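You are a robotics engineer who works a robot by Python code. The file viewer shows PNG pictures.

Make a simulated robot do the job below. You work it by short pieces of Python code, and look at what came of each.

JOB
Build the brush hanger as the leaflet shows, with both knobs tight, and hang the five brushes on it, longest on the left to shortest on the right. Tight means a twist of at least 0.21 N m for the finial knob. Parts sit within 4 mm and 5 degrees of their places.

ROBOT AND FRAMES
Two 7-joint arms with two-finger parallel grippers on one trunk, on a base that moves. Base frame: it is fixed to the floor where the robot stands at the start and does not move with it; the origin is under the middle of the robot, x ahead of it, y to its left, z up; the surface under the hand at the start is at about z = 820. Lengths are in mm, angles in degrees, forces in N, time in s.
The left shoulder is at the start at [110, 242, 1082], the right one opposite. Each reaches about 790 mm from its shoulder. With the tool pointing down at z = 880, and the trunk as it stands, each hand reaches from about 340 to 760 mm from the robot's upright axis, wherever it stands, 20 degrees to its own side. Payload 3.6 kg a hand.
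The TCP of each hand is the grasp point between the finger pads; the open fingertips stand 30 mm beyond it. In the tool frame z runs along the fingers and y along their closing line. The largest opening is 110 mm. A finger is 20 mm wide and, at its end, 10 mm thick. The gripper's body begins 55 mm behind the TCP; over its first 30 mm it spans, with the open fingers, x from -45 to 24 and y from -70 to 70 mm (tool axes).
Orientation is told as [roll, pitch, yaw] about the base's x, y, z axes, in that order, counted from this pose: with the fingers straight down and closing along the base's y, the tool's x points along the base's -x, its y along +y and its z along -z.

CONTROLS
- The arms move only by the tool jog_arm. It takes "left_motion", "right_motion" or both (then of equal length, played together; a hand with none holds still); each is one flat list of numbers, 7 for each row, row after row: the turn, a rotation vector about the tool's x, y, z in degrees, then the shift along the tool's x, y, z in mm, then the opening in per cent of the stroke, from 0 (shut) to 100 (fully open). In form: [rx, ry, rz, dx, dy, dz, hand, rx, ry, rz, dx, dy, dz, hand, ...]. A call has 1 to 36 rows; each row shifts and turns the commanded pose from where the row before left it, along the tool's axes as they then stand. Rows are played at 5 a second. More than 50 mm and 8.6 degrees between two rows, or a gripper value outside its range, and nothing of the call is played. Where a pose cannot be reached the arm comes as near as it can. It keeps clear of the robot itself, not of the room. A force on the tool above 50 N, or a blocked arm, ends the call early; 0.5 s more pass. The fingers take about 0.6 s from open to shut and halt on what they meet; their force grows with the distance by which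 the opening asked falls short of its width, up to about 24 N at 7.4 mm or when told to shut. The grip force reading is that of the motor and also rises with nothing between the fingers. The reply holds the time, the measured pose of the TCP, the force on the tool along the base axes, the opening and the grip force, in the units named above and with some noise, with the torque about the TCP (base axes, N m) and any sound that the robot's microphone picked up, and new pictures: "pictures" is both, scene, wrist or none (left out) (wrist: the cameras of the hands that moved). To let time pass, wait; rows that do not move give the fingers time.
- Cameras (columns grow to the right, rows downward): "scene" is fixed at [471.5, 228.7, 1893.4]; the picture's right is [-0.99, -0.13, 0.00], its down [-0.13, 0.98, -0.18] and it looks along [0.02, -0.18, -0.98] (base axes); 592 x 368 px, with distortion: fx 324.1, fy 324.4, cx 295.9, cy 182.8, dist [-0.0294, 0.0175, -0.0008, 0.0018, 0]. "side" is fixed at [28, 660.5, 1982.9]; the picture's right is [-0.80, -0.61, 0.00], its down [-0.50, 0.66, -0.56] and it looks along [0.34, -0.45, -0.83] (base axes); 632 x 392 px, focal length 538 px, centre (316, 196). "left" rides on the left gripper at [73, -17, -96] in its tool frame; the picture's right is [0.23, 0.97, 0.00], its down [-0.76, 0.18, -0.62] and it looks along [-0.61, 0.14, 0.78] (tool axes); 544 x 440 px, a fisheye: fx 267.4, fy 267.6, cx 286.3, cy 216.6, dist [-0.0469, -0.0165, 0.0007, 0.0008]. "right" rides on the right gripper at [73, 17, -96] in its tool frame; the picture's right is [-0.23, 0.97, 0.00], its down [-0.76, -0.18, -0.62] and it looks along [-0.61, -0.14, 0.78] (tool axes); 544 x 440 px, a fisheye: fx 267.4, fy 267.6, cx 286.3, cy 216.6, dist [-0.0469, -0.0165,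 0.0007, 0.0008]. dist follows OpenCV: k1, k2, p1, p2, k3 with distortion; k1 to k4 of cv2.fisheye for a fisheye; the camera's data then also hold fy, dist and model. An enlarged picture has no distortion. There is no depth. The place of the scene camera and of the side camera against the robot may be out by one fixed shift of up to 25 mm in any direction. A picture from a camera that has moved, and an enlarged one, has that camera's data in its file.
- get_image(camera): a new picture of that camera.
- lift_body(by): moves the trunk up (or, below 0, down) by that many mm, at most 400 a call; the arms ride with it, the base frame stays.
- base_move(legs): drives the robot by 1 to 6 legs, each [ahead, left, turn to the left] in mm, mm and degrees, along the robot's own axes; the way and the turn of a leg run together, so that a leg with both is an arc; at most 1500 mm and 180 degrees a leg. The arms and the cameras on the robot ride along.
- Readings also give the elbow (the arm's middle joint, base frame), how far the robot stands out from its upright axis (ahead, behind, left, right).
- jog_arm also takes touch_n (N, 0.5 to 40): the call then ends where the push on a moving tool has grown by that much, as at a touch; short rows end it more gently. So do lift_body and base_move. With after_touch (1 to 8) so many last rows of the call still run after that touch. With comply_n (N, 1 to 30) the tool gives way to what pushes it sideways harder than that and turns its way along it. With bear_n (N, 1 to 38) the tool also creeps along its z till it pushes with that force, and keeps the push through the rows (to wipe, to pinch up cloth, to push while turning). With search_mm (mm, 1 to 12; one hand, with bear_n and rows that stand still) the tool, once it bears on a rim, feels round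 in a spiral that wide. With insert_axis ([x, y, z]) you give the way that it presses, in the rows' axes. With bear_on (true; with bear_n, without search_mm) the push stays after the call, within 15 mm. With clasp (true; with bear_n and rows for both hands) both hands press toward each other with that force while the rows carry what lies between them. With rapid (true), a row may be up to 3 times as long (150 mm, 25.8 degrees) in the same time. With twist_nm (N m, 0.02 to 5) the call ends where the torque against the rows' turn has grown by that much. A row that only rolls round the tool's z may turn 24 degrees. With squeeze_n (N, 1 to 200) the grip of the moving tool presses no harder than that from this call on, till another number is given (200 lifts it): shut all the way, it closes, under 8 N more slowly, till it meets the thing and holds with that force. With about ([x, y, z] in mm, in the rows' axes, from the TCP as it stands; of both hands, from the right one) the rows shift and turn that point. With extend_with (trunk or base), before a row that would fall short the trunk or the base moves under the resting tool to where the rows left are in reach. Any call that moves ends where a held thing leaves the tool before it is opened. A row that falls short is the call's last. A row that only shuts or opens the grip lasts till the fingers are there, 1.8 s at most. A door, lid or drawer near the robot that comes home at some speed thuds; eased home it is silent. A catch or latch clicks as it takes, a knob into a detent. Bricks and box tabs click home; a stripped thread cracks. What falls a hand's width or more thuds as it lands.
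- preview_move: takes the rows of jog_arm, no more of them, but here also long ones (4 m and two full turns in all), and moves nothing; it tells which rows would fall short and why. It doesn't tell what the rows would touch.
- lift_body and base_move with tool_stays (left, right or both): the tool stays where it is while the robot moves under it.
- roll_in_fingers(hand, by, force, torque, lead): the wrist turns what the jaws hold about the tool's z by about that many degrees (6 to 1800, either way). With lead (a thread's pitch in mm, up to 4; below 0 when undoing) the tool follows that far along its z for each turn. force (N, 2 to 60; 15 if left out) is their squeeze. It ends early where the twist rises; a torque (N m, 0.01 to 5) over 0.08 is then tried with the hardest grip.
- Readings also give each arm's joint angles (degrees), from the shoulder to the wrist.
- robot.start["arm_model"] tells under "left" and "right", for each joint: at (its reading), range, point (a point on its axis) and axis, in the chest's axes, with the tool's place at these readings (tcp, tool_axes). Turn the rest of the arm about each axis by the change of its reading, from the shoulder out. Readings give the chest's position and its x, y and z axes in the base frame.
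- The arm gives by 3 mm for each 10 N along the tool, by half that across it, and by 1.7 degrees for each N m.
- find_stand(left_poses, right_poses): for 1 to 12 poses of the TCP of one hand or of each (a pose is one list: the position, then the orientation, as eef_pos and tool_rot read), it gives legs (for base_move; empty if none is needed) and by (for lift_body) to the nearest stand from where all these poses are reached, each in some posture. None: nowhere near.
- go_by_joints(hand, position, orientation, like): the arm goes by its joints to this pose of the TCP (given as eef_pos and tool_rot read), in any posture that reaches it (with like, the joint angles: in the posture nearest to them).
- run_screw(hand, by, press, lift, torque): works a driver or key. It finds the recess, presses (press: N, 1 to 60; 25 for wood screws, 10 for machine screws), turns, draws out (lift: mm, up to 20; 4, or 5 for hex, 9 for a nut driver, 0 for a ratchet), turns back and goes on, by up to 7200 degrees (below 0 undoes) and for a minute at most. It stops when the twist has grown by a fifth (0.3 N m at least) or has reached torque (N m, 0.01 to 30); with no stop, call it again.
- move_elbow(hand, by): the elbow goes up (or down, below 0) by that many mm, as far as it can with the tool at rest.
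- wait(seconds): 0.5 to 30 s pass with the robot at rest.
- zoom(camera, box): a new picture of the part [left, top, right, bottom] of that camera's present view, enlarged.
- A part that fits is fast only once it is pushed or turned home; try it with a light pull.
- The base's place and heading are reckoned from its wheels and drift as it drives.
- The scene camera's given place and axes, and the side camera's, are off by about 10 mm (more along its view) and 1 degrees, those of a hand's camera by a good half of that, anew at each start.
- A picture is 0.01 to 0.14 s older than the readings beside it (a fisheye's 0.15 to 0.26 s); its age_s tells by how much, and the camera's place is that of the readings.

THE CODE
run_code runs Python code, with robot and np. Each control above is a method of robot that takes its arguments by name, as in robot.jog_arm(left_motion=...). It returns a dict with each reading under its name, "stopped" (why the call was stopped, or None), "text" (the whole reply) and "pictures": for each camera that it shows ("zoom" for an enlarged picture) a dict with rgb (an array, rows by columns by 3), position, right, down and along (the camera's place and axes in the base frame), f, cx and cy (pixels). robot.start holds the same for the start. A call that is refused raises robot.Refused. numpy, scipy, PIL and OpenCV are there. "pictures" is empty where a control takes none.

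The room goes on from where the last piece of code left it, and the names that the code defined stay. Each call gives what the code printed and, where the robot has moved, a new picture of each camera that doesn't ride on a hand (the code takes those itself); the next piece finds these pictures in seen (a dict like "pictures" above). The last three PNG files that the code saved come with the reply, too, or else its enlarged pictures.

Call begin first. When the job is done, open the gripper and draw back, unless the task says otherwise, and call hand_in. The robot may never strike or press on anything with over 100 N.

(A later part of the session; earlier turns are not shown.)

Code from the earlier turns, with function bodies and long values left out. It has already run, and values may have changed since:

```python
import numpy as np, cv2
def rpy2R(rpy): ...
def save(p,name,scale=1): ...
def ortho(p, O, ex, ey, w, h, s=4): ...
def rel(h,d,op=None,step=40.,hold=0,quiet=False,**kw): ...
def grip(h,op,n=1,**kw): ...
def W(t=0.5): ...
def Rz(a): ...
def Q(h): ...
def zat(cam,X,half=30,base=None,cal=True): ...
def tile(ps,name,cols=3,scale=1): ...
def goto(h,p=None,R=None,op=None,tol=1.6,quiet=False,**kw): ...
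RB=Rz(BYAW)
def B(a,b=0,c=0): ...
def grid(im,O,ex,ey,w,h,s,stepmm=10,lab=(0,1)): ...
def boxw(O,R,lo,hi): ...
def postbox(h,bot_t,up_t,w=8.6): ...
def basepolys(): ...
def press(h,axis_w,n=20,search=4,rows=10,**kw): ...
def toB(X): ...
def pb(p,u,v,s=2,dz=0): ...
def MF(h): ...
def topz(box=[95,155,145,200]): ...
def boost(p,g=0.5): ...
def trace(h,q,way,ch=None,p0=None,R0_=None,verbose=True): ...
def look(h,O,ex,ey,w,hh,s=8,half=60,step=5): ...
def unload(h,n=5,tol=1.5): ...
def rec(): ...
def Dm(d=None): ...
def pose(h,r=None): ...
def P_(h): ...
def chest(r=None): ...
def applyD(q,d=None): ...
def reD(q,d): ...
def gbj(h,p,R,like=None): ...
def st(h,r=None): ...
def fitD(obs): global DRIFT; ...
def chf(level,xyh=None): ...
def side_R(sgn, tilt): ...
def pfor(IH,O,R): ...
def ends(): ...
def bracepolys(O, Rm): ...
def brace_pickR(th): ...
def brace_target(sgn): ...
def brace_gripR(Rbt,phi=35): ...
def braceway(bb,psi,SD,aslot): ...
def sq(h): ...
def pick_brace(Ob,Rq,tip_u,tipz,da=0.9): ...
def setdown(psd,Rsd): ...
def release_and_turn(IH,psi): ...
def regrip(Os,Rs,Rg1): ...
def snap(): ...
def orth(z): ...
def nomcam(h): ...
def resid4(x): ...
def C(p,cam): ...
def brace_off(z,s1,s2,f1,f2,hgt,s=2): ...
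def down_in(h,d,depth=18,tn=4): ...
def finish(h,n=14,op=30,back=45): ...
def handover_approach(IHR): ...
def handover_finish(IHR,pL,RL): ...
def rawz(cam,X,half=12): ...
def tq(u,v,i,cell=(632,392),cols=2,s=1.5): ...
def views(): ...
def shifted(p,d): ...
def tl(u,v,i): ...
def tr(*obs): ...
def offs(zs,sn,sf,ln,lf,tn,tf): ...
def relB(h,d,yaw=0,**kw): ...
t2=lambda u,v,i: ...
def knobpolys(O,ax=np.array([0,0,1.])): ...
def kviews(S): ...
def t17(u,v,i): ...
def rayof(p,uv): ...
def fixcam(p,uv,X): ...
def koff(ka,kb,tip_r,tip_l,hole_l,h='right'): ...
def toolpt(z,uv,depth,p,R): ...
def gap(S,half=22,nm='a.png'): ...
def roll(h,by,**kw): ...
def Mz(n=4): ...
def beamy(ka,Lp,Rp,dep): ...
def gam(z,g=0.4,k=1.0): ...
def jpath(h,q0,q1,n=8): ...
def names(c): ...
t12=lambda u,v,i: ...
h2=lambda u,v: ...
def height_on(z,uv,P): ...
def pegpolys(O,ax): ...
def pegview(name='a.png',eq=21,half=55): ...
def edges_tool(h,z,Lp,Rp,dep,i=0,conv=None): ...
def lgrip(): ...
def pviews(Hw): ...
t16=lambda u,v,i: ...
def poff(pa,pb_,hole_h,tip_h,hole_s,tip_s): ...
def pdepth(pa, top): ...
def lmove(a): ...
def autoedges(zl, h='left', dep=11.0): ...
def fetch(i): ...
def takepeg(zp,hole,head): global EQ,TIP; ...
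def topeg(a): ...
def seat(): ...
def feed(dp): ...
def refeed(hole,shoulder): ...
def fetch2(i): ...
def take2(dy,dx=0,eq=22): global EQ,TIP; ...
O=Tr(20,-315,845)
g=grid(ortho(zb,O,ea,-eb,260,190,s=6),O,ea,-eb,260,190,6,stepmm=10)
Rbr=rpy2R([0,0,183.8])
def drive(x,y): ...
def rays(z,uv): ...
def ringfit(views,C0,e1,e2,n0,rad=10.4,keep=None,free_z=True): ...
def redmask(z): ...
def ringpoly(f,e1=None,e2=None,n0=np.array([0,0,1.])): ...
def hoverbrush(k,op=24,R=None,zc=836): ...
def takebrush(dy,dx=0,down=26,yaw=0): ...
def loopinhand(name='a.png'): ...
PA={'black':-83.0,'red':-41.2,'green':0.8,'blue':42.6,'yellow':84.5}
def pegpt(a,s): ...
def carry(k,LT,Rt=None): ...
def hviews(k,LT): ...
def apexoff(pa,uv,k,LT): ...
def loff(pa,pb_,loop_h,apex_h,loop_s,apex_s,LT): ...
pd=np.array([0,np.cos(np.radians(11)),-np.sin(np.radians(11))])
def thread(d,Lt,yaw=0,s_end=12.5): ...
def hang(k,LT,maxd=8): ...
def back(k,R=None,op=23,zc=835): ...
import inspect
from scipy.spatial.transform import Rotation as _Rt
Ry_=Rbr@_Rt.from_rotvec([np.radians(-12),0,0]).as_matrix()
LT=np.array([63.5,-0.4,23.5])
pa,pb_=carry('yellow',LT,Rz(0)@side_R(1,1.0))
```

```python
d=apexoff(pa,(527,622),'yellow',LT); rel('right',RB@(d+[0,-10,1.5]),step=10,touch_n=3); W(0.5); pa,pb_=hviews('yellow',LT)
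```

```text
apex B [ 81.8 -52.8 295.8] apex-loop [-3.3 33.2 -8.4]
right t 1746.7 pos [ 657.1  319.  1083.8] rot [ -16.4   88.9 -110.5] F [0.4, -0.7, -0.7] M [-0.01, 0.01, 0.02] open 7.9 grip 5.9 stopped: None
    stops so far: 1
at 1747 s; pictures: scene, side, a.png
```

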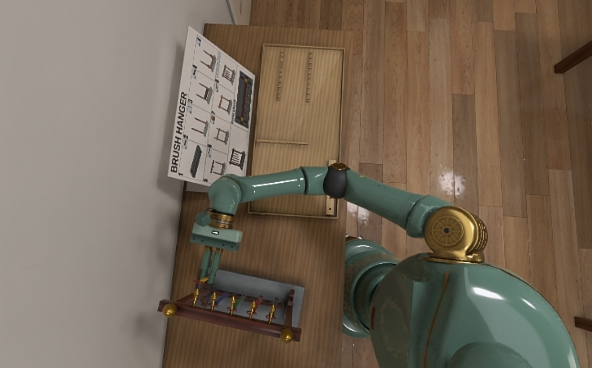

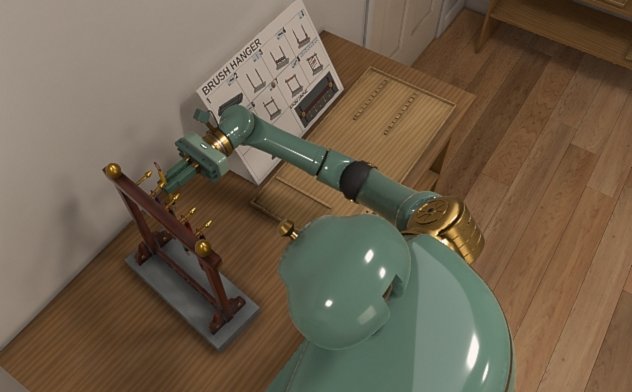

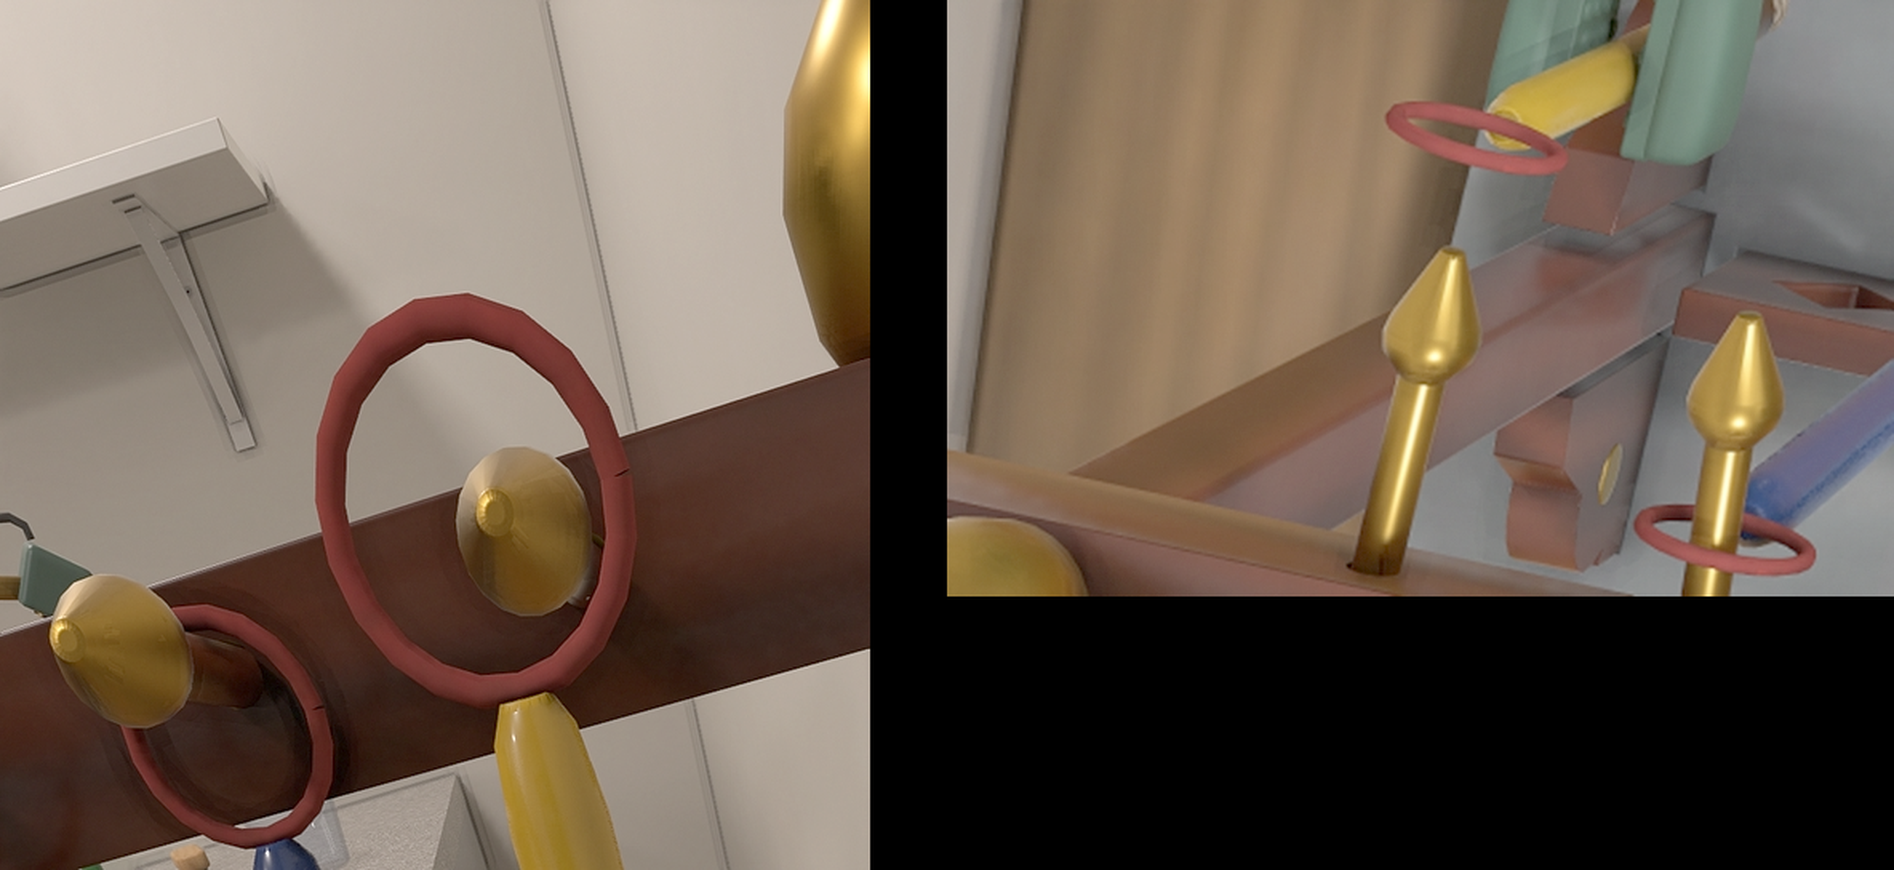

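```python
d,Lt=loff(pa,pb_,(476,500),(494,511),(1476,137),(1454,247),LT); r=thread(d,Lt,yaw=3); pa,pb_=hviews('yellow',LT)
```

```text
loop in tool [64.3 -0.5 23.5] apex-loop (B) [-0.6 13.3 -0.6] res [0.15 0.15]
None [ 0.3  -0.5   0.08]
at 1752 s; pictures: scene, side, a.png
```

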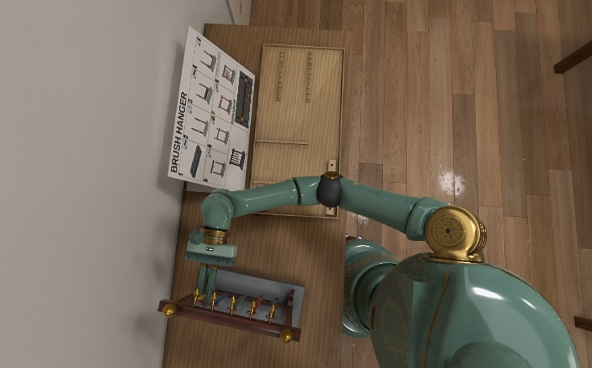

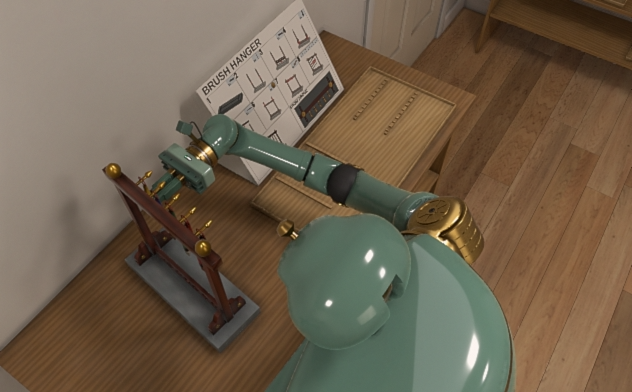

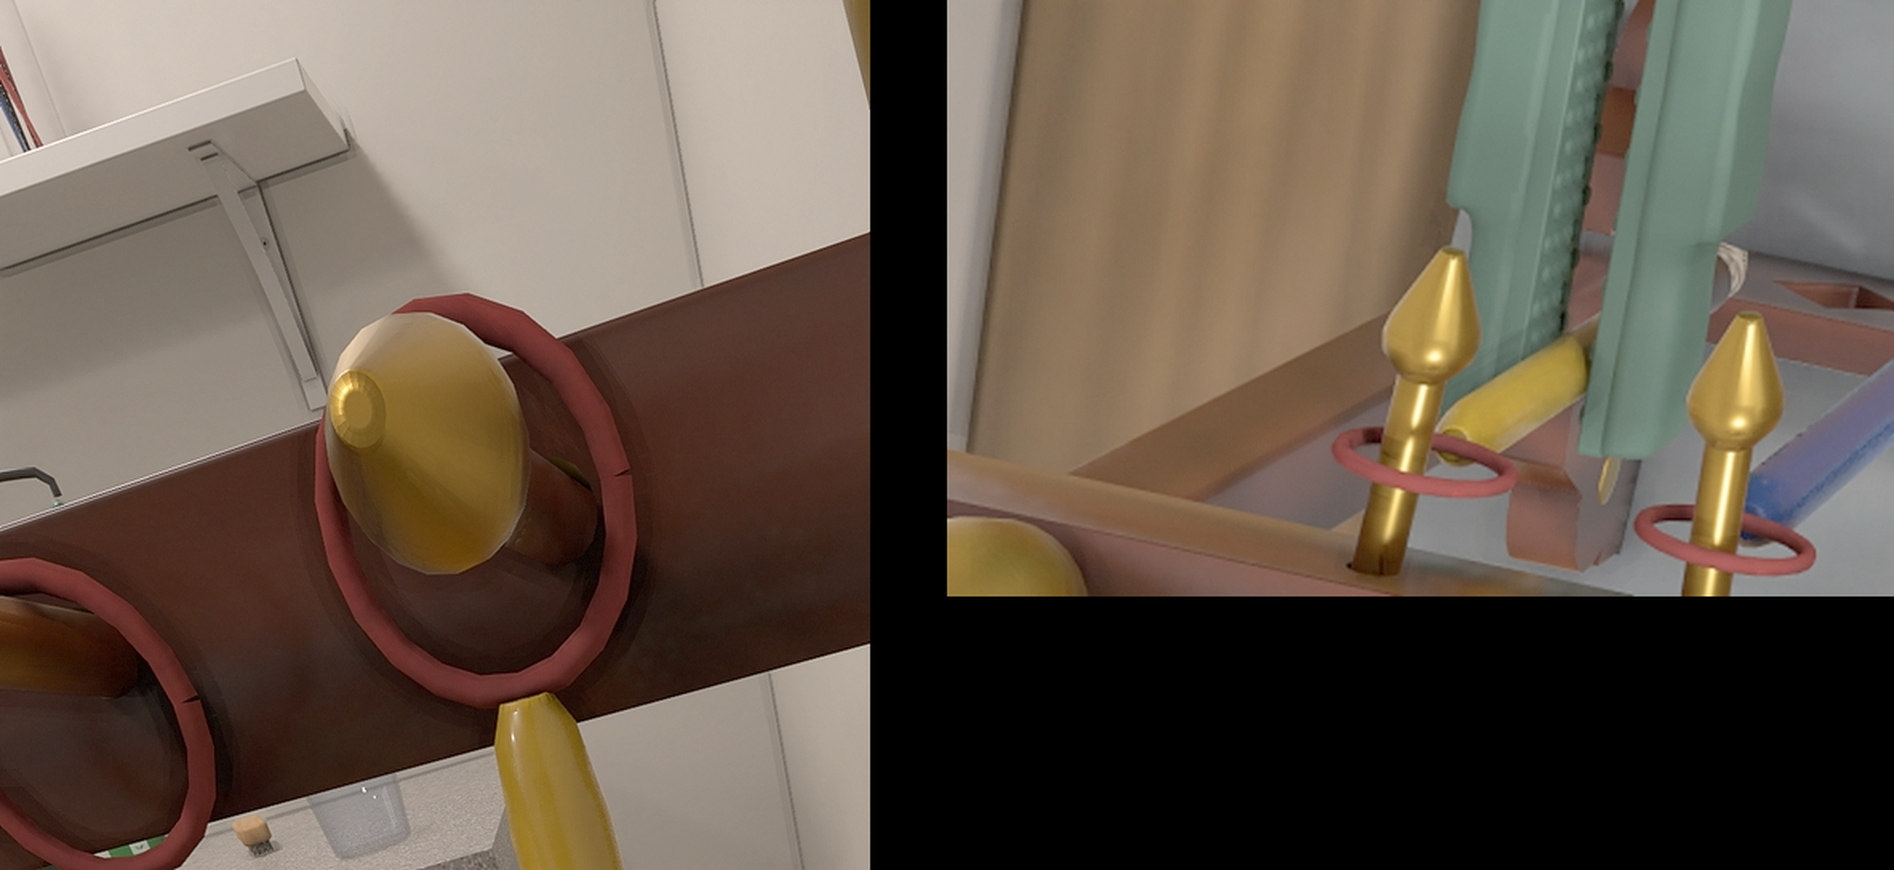

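```python
rel('right',RB@np.array([1.0,1.0,0]),step=1,touch_n=2); W(0.5)
hang('yellow',LT,maxd=10)
```

```text
right t 1752.8 pos [ 660.2  359.3 1077. ] rot [ -14.    88.8 -104.6] F [0.1, 0.1, -0.7] M [0.0, 0.0, 0.0] open 7.9 grip 5.3 stopped: None
    stops so far: 1
lowered 3.3 stopped in row 8 (right hand): the force on the tool changed by as much as was asked; the commanded pose now lies on the row's line, as far along as the tool got [ 0.03  0.06 -0.52]
right t 1757.0 pos [ 661.6  359.1 1073.2] rot [ -14.2   88.7 -104.8] F [-0.3, 0.1, -0.4] M [0.01, -0.02, -0.02] open 18.2 grip 0.0 stopped: None
    stops so far: 1
right t 1757.8 pos [ 661.1  359.1 1073.6] rot [ -15.6   88.7 -106.1] F [1.4, -0.6, 0.6] M [0.01, 0.0, 0.02] open 25.0 grip 0.1 stopped: None
    stops so far: 1
at 1762 s; pictures: scene, side, a.png
```

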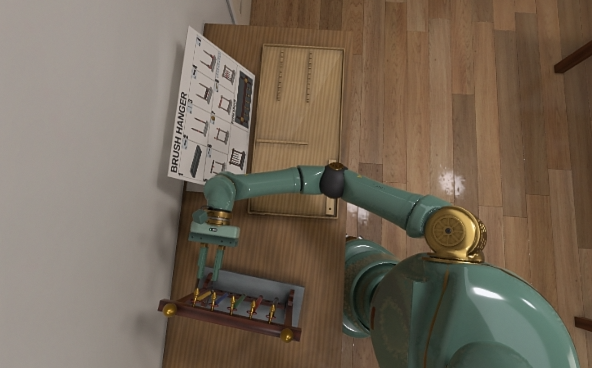

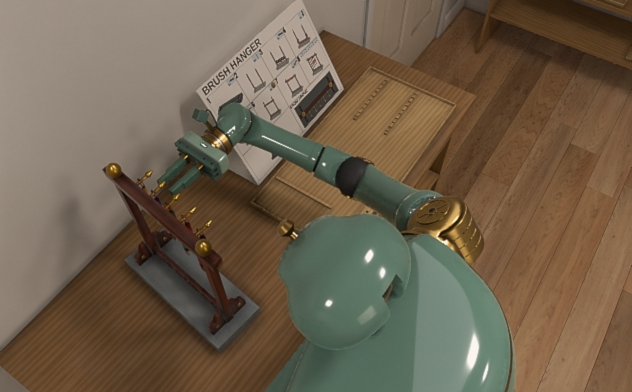

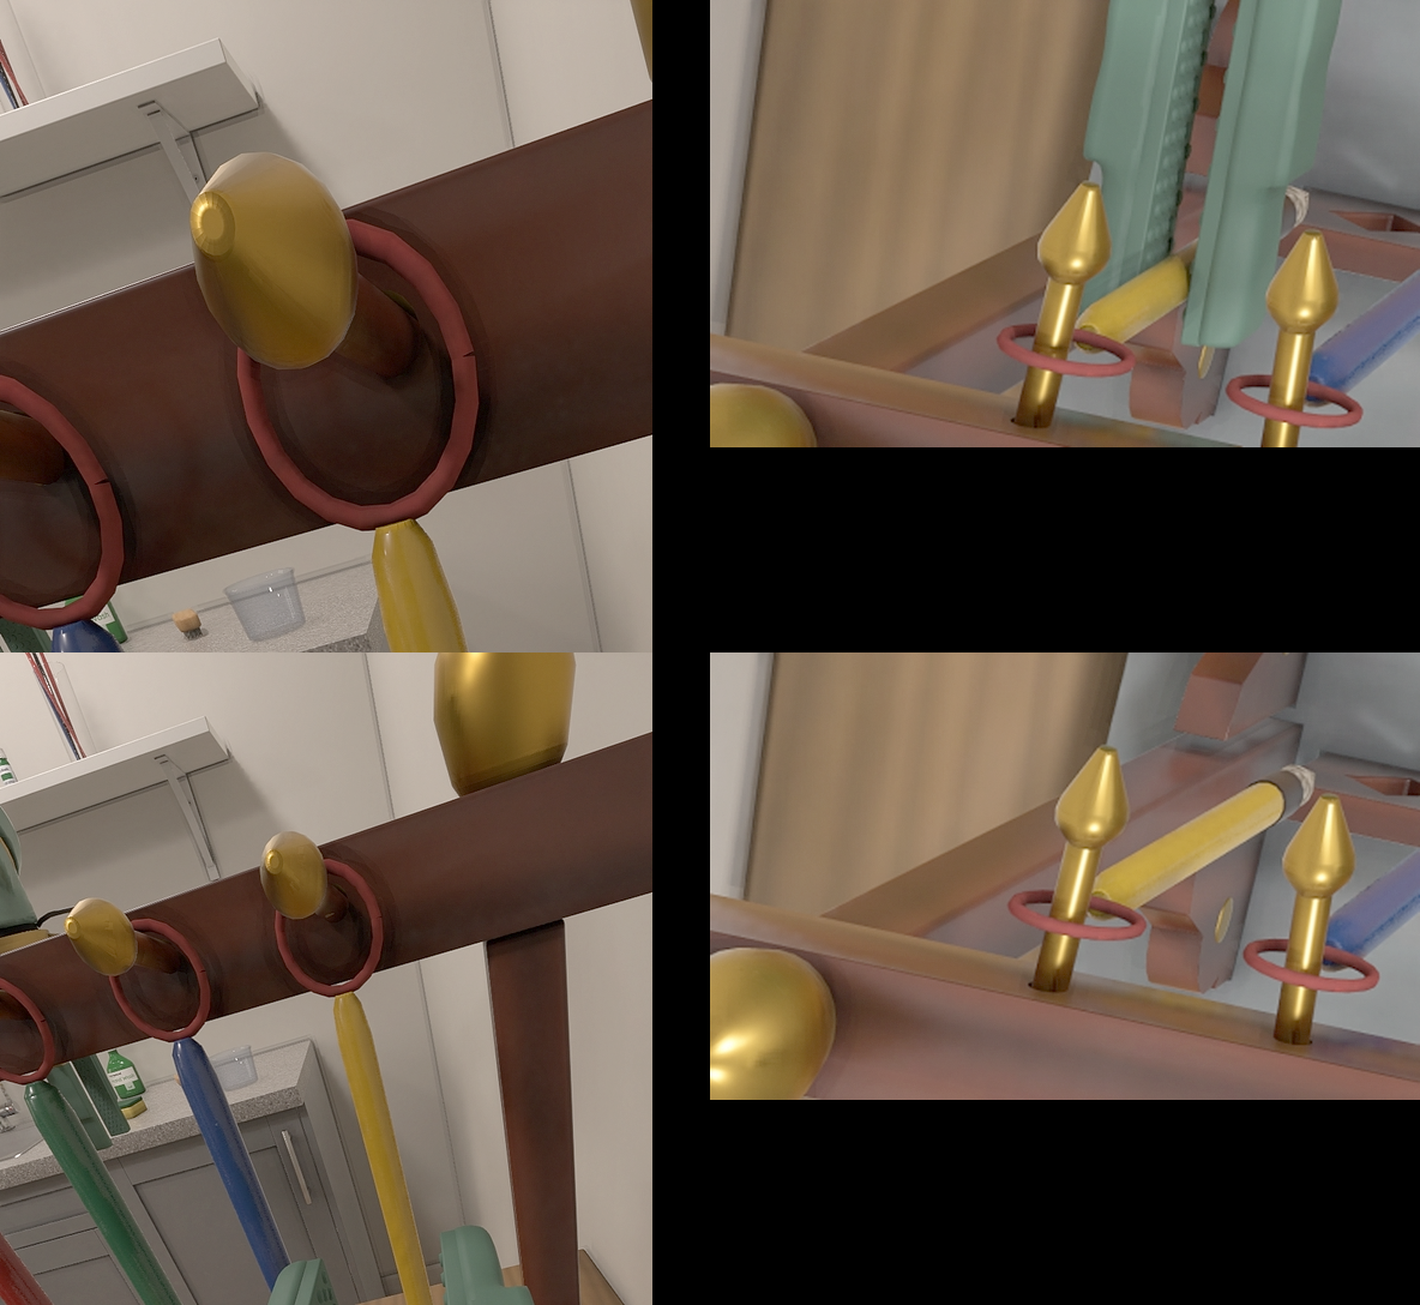

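```python
goto('right',B(30,-215,215),side_R(1,15),quiet=True); W(1.0); st('right'); print(Q('right'))
z1=zat('right',B(0,0,165),half=150)
print(z1['position'], toB(np.array(z1['position'])))
save(gam(z1,0.7) if not isinstance(gam(z1,0.7),dict) else gam(z1,0.7)['rgb'],'a.png')
```

```text
right t 1766.0 pos [ 599.3  193.4 1067.2] rot [ -1.5  75.2 -95.4] F [0.5, 0.3, -0.7] M [0.01, 0.01, -0.01] open 25.0 grip 0.1 stopped: None
    stops so far: 1
[ 50.4  46.5 -29.3  85.  -80.9  89.5 -94. ]
[ 610.65  125.59 1146.67] [  48.49 -282.32  293.72]
at 1766 s; pictures: scene, side, a.png
```

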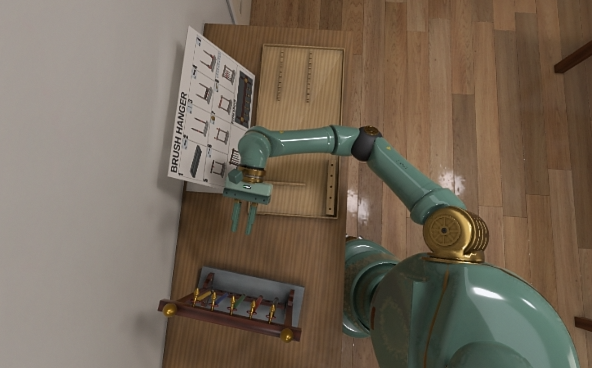

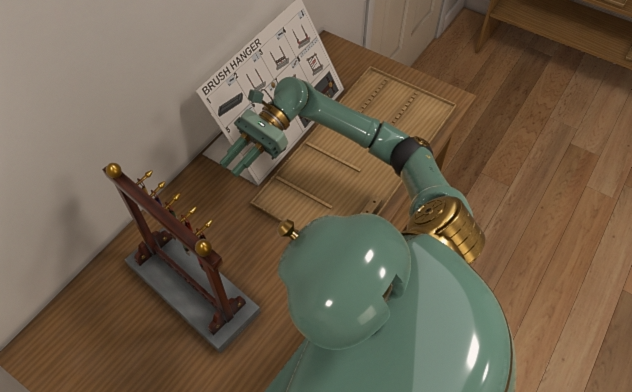

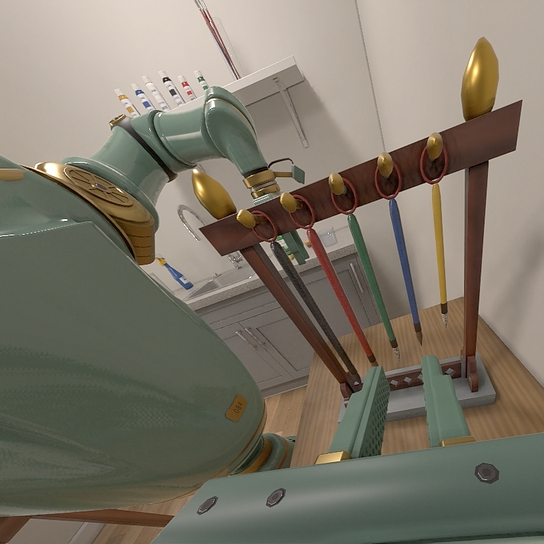

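```python
goto('right',B(10,-200,170),side_R(1,50),quiet=True); W(1.0); st('right')
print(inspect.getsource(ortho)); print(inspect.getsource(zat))
z1=zat('right',B(0,-25,170),half=150); print(toB(np.array(z1['position'])))
O=B(0,-25,175)
g=grid(ortho(z1,O,RB[:,0],-RB[:,2],360,400,s=3),O,RB[:,0],-RB[:,2],360,400,3,stepmm=20)
save((255*(g/255.)**0.7).astype(np.uint8),'a.png')
```

```text
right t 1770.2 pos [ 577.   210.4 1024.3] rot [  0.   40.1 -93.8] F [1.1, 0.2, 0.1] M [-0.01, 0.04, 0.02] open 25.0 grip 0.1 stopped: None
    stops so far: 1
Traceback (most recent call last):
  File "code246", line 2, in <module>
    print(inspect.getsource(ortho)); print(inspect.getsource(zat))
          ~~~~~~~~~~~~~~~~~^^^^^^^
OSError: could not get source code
at 1770 s; pictures: scene, side
```

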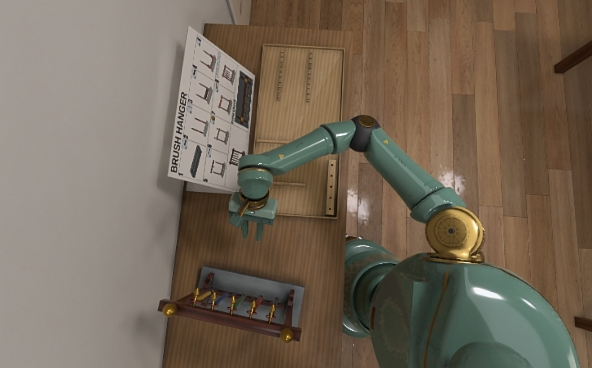

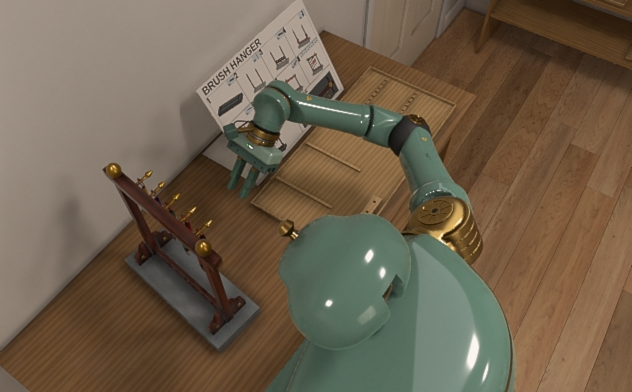

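```python
def front(O,w,h,s,half,name):
    z=zat('right',O,half=half)
    g=grid(ortho(z,O,RB[:,0],-RB[:,2],w,h,s=s),O,RB[:,0],-RB[:,2],w,h,s,stepmm=20)
    save((255*(g/255.)**0.7).astype(np.uint8),name); return z
goto('right',B(0,-190,150),side_R(1,15),op=70,quiet=True); W(1.0); st('right')
zf1=front(B(0,-24,110),340,260,4,150,'a.png')
goto('right',B(0,-190,250),side_R(1,0),quiet=True); W(1.0); st('right')
zf2=front(B(0,-24,235),340,280,4,150,'b.png')
```

```text
right t 1774.2 pos [ 568.4  221.7 1003.9] rot [ -0.4  74.6 -94.2] F [0.4, 0.3, 0.8] M [-0.01, -0.01, -0.01] open 77.6 grip 0.1 stopped: None
    stops so far: 1
right t 1777.0 pos [ 567.9  220.3 1103.9] rot [-168.    89.8   98.6] F [0.3, 0.4, 0.1] M [0.03, 0.0, -0.02] open 77.6 grip 0.0 stopped: None
    stops so far: 1
at 1777 s; pictures: scene, side, a.png, b.png
```

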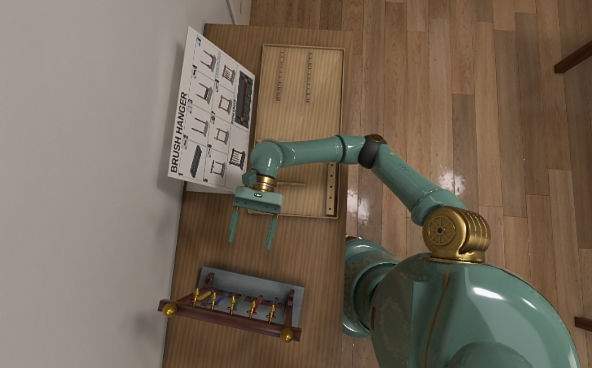

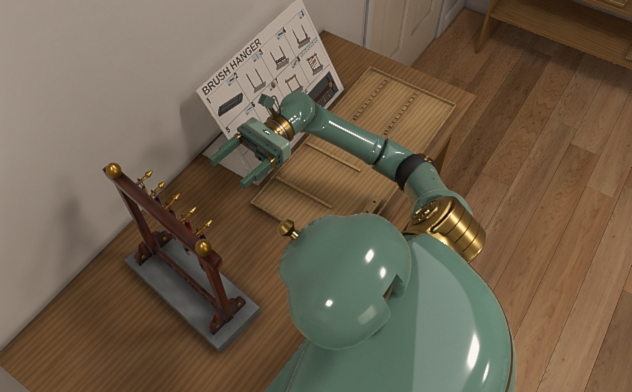

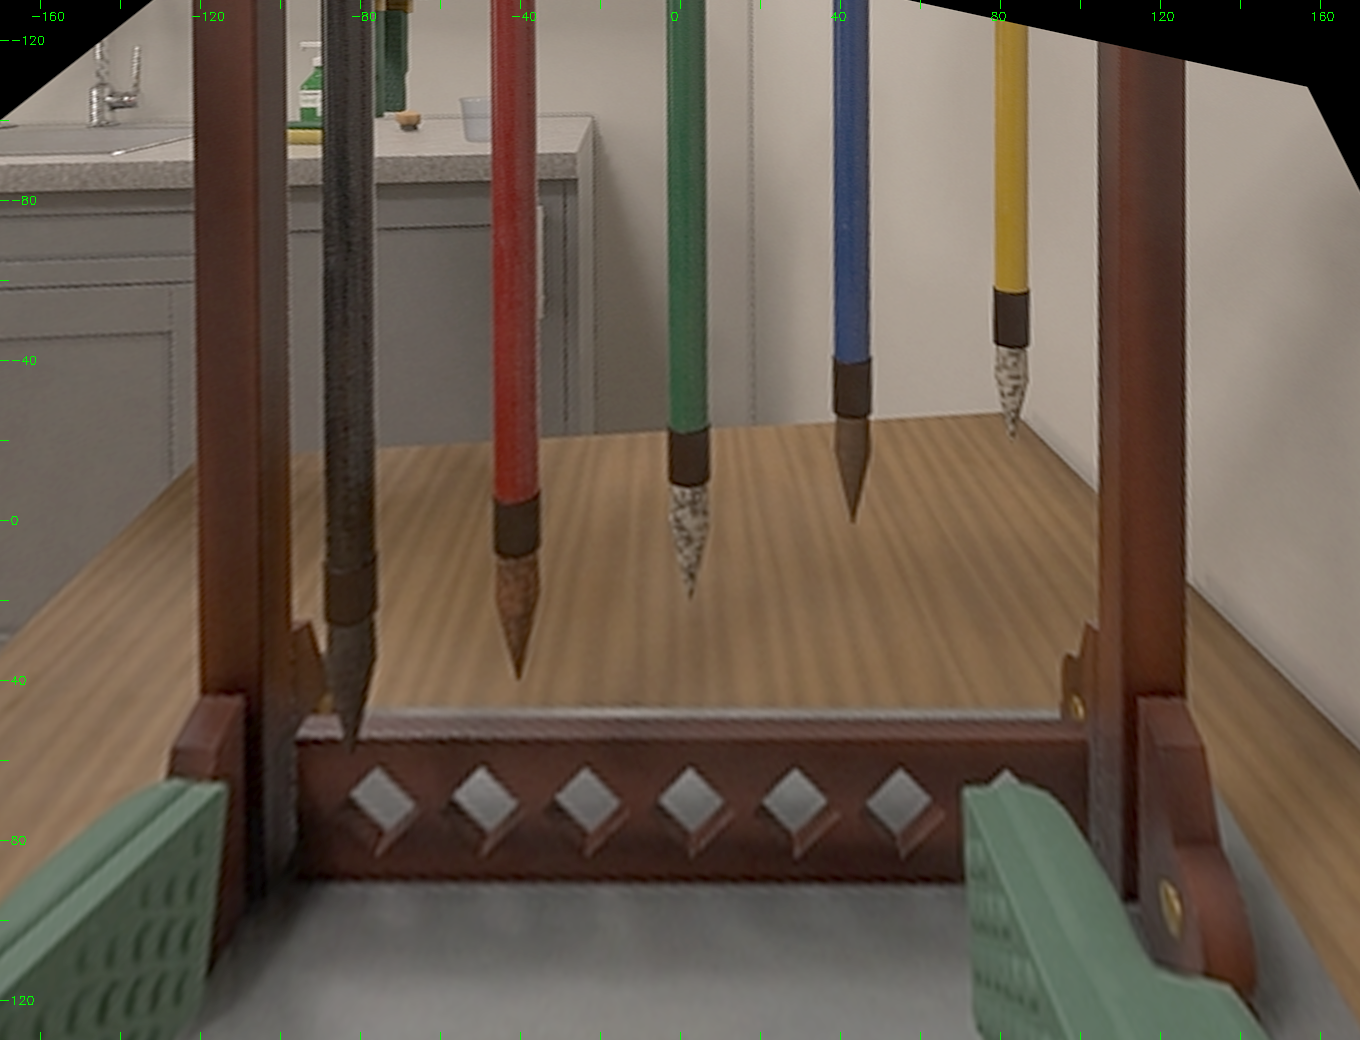

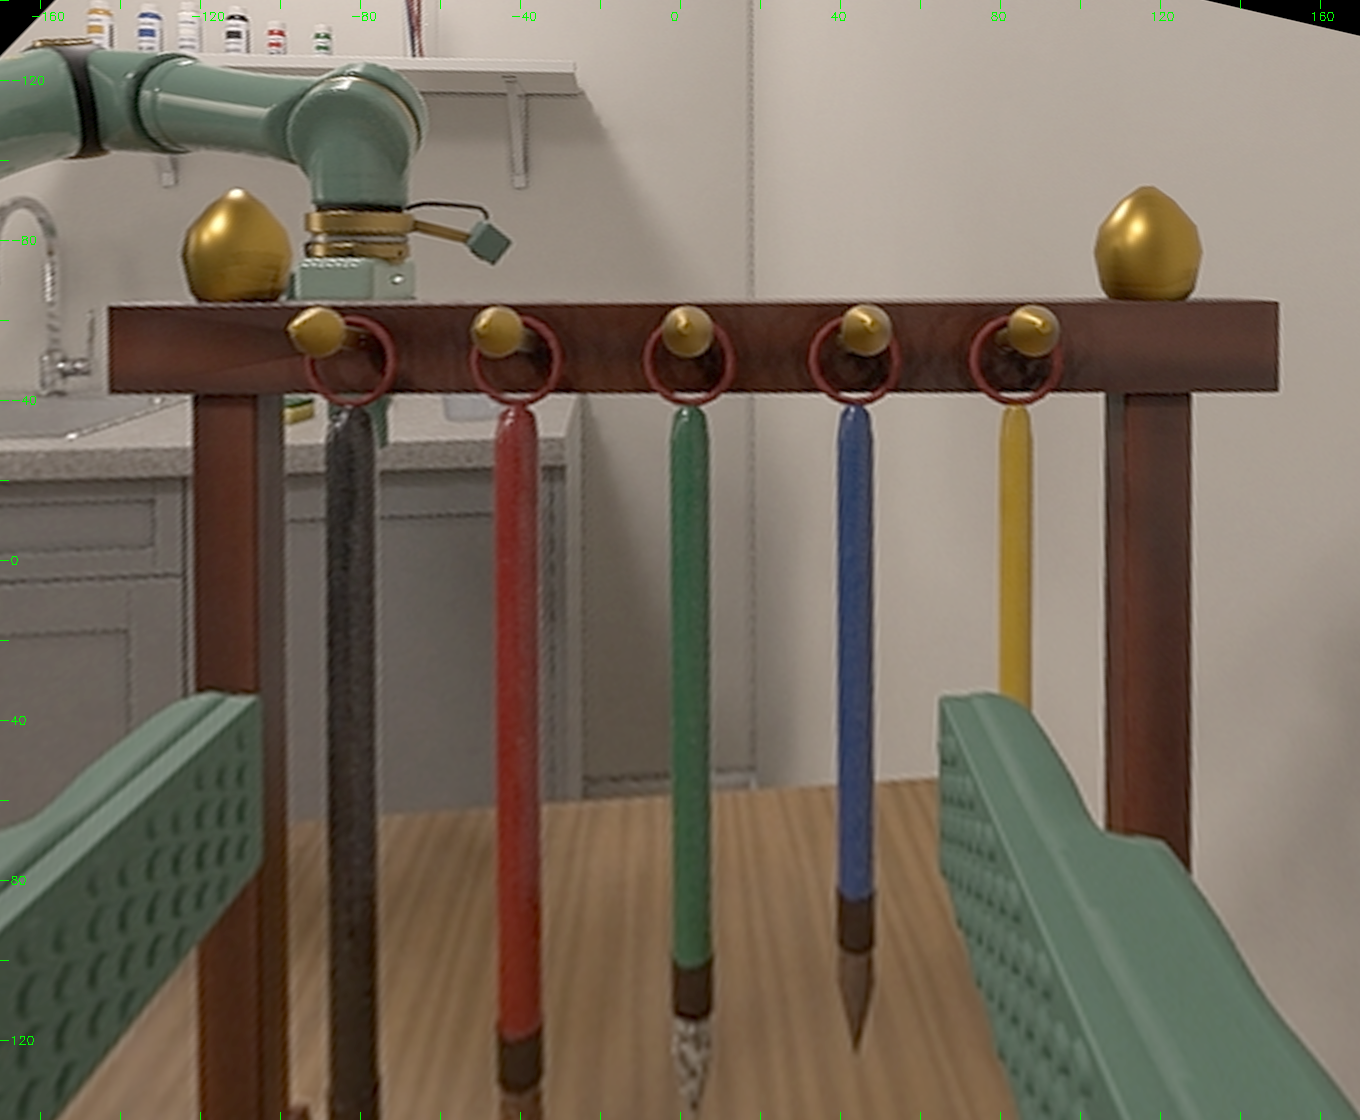

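```python
goto('right',B(-20,-230,235),side_R(1,45),quiet=True)
goto('right',[440,100,1040],rpy2R([0,0,-93.7])); W(1.0); st('right')
a=robot.zoom(camera='scene',box=[195,105,260,190])['pictures']['zoom']['rgb']
b=robot.zoom(camera='scene',box=[185,30,265,130])['pictures']['zoom']['rgb']
c=robot.zoom(camera='side',box=[225,95,305,175])['pictures']['zoom']['rgb']
import PIL.Image as _I
_I.fromarray(np.rot90(a,-1).copy()).resize((a.shape[0]*2,a.shape[1]*2),_I.LANCZOS).save('a.png')
_I.fromarray(np.rot90(b,-1).copy()).resize((b.shape[0]*2,b.shape[1]*2),_I.LANCZOS).save('b.png')
_I.fromarray(c).resize((c.shape[1]*2,c.shape[0]*2),_I.LANCZOS).save('c.png')
```

```text
right t 1782.8 pos [ 440.8   99.3 1040.4] rot [  0.1  -0.1 -93.5] F [-1.0, 0.6, -0.9] M [0.02, 0.0, 0.0] open 77.6 grip 0.1 stopped: None
    stops so far: 1
right t 1783.8 pos [ 440.7   99.2 1040.3] rot [  0.1  -0.1 -93.5] F [-0.2, -0.2, -0.2] M [-0.02, 0.02, 0.03] open 77.6 grip 0.0 stopped: None
    stops so far: 1
at 1784 s; pictures: scene, side, a.png, b.png, c.png
```

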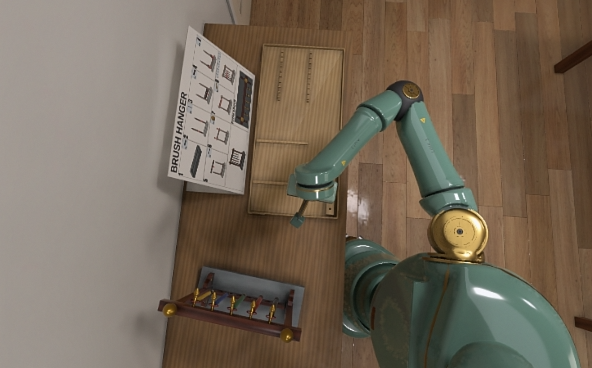

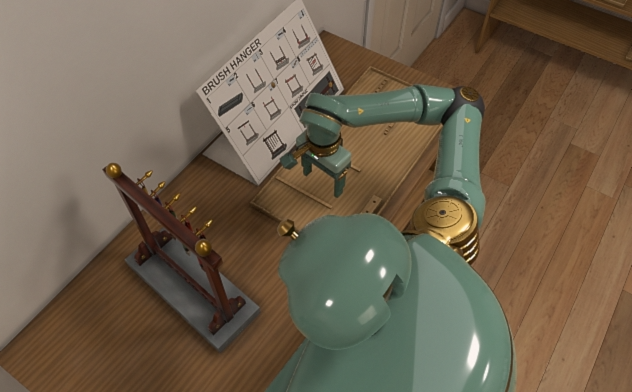

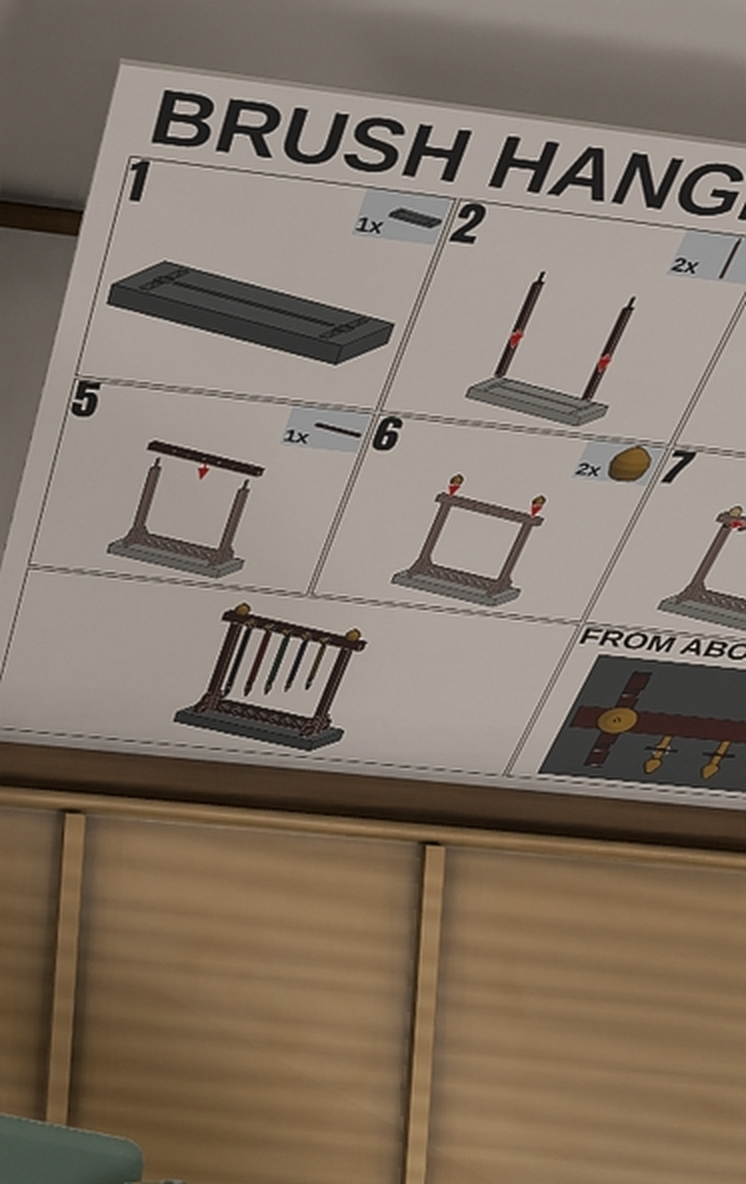

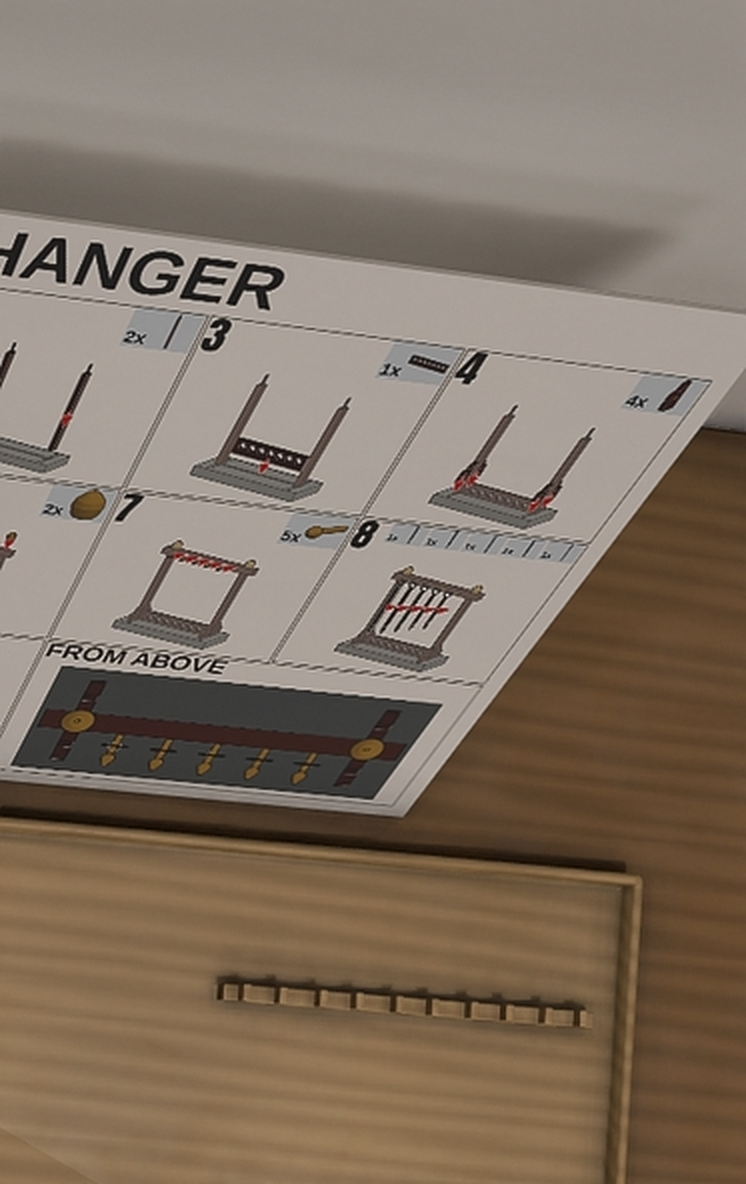

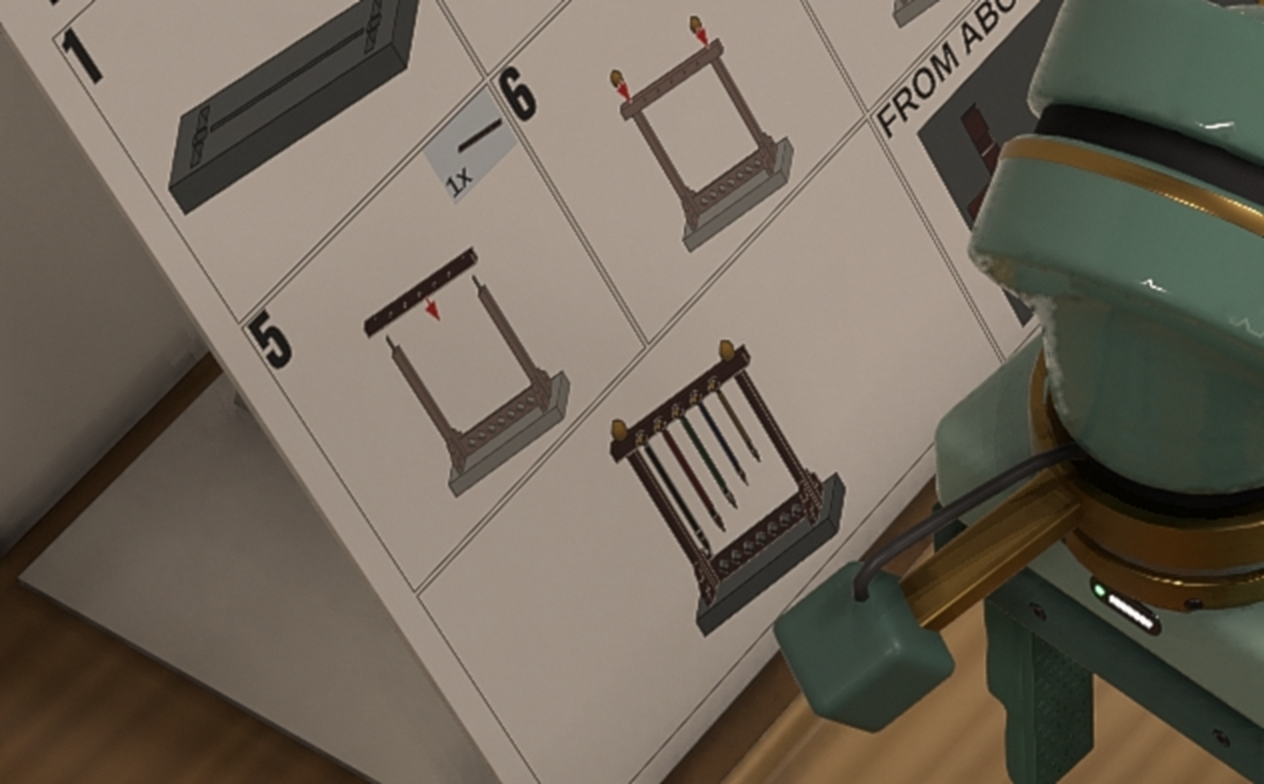

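```python
print(pd, PA, pegpt(0,0), toB(pegpt(0,0)), toB(pegpt(0,40.5)))
ims=[]
u=RB[:,0]; v=-(RB@pd)  # along peg outwards
for k in ['black','red','green','blue','yellow']:
    O=pegpt(PA[k],18)
    z=zat('scene',O+[2,3,0],half=18)
    g=grid(ortho(z,O,u,v,36,70,s=10),O,u,v,36,70,10,stepmm=5)
    ims.append((255*(g/255.)**0.6).astype(np.uint8))
save(np.hstack(ims),'a.png')
```

```text
[ 0.    0.98 -0.19] {'black': -83.0, 'red': -41.2, 'green': 0.8, 'blue': 42.6, 'yellow': 84.5} [ 579.53  397.46 1142.45] [ -0.  -13.  289.5] [ -0.   -52.76 297.23]
at 1784 s; pictures: a.png
```

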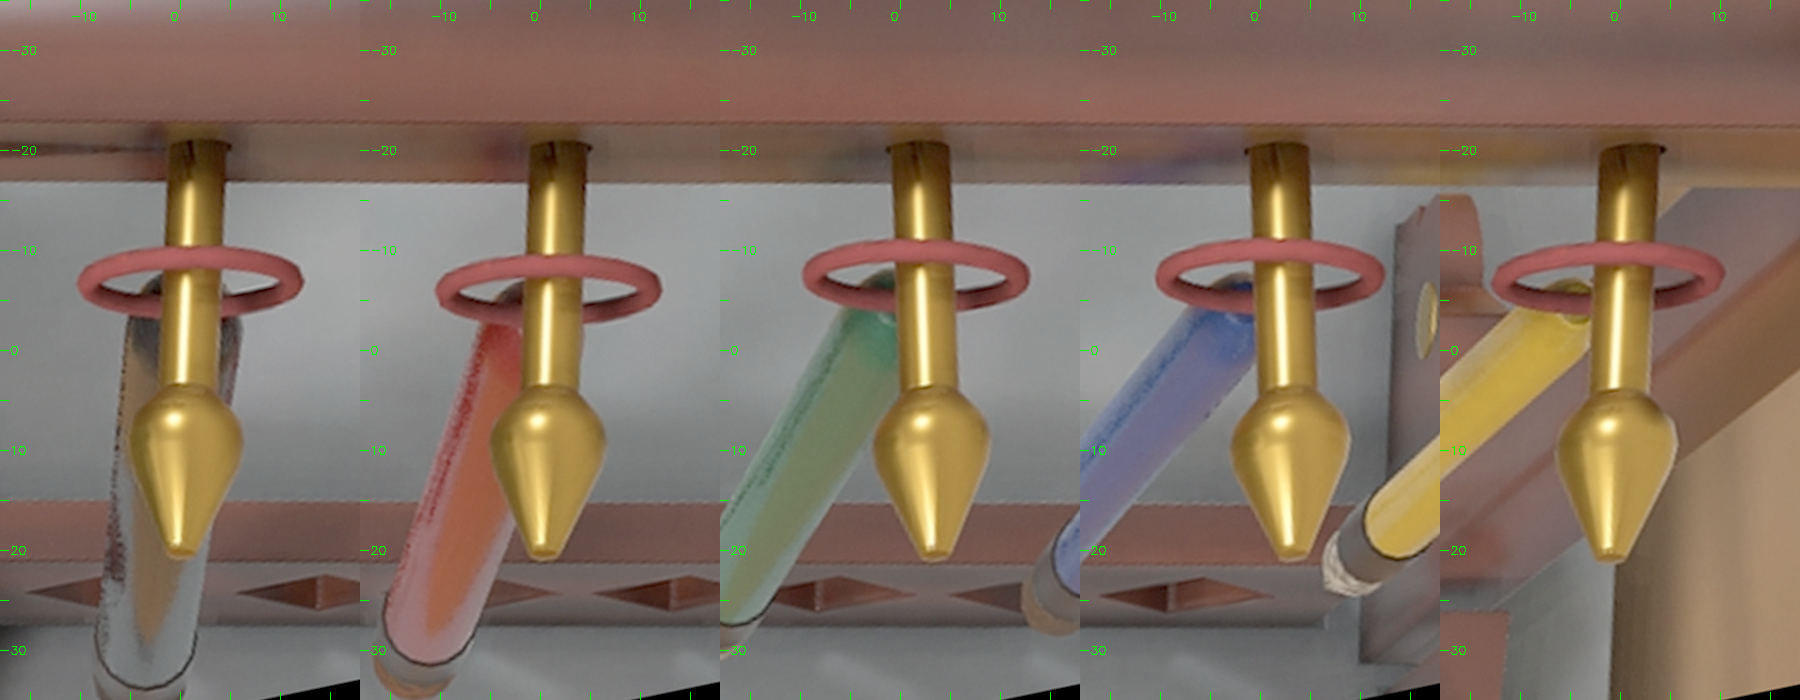

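```python
grip('right',100,n=3); grip('left',100,n=3); W(3.0)
a=zat('side',B(-120,0,25),half=26); b=zat('side',B(120,0,25),half=26)
c=zat('side',B(0,0,290),half=75); d_=zat('scene',B(0,0,150),half=85)
tile([gam(a,0.6),gam(b,0.6),gam(c,0.7),gam(d_,0.7)],'a.png',cols=2,scale=1.3)
e1=zat('scene',pegpt(0,20),half=55)['rgb'].astype(float); W(0.7); e2=zat('scene',pegpt(0,20),half=55)['rgb'].astype(float)
import cv2
df=cv2.GaussianBlur(np.abs(e1/e1.mean()-e2/e2.mean()).mean(2)*e1.mean(),(0,0),2); print('max change',df.max().round(1),'mean',df.mean().round(2))
st('left'); st('right')
```

```text
right t 1784.8 pos [ 441.1   99.7 1040. ] rot [  0.   -0.1 -93.5] F [0.4, -0.2, 0.3] M [0.03, 0.0, 0.0] open 110.1 grip 0.1 stopped: None
    stops so far: 1
left t 1786.0 pos [ 359.9  826.9 1059.7] rot [   0.    -0.3 -179.4] F [0.1, -0.8, -0.1] M [-0.01, 0.02, 0.0] open 110.0 grip 0.1 stopped: None
    stops so far: 1
max change 1.2 mean 0.8
left t 1789.7 pos [ 359.9  826.9 1059.7] rot [   0.    -0.2 -179.4] F [0.2, -0.2, 0.1] M [-0.01, 0.01, -0.03] open 110.0 grip 0.1 stopped: None
    stops so far: 1
right t 1789.7 pos [ 441.1   99.6 1040. ] rot [  0.   -0.1 -93.5] F [0.5, 0.2, -0.7] M [0.0, 0.04, -0.02] open 110.1 grip 0.0 stopped: None
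    stops so far: 1
at 1790 s; pictures: scene, side, a.png
```

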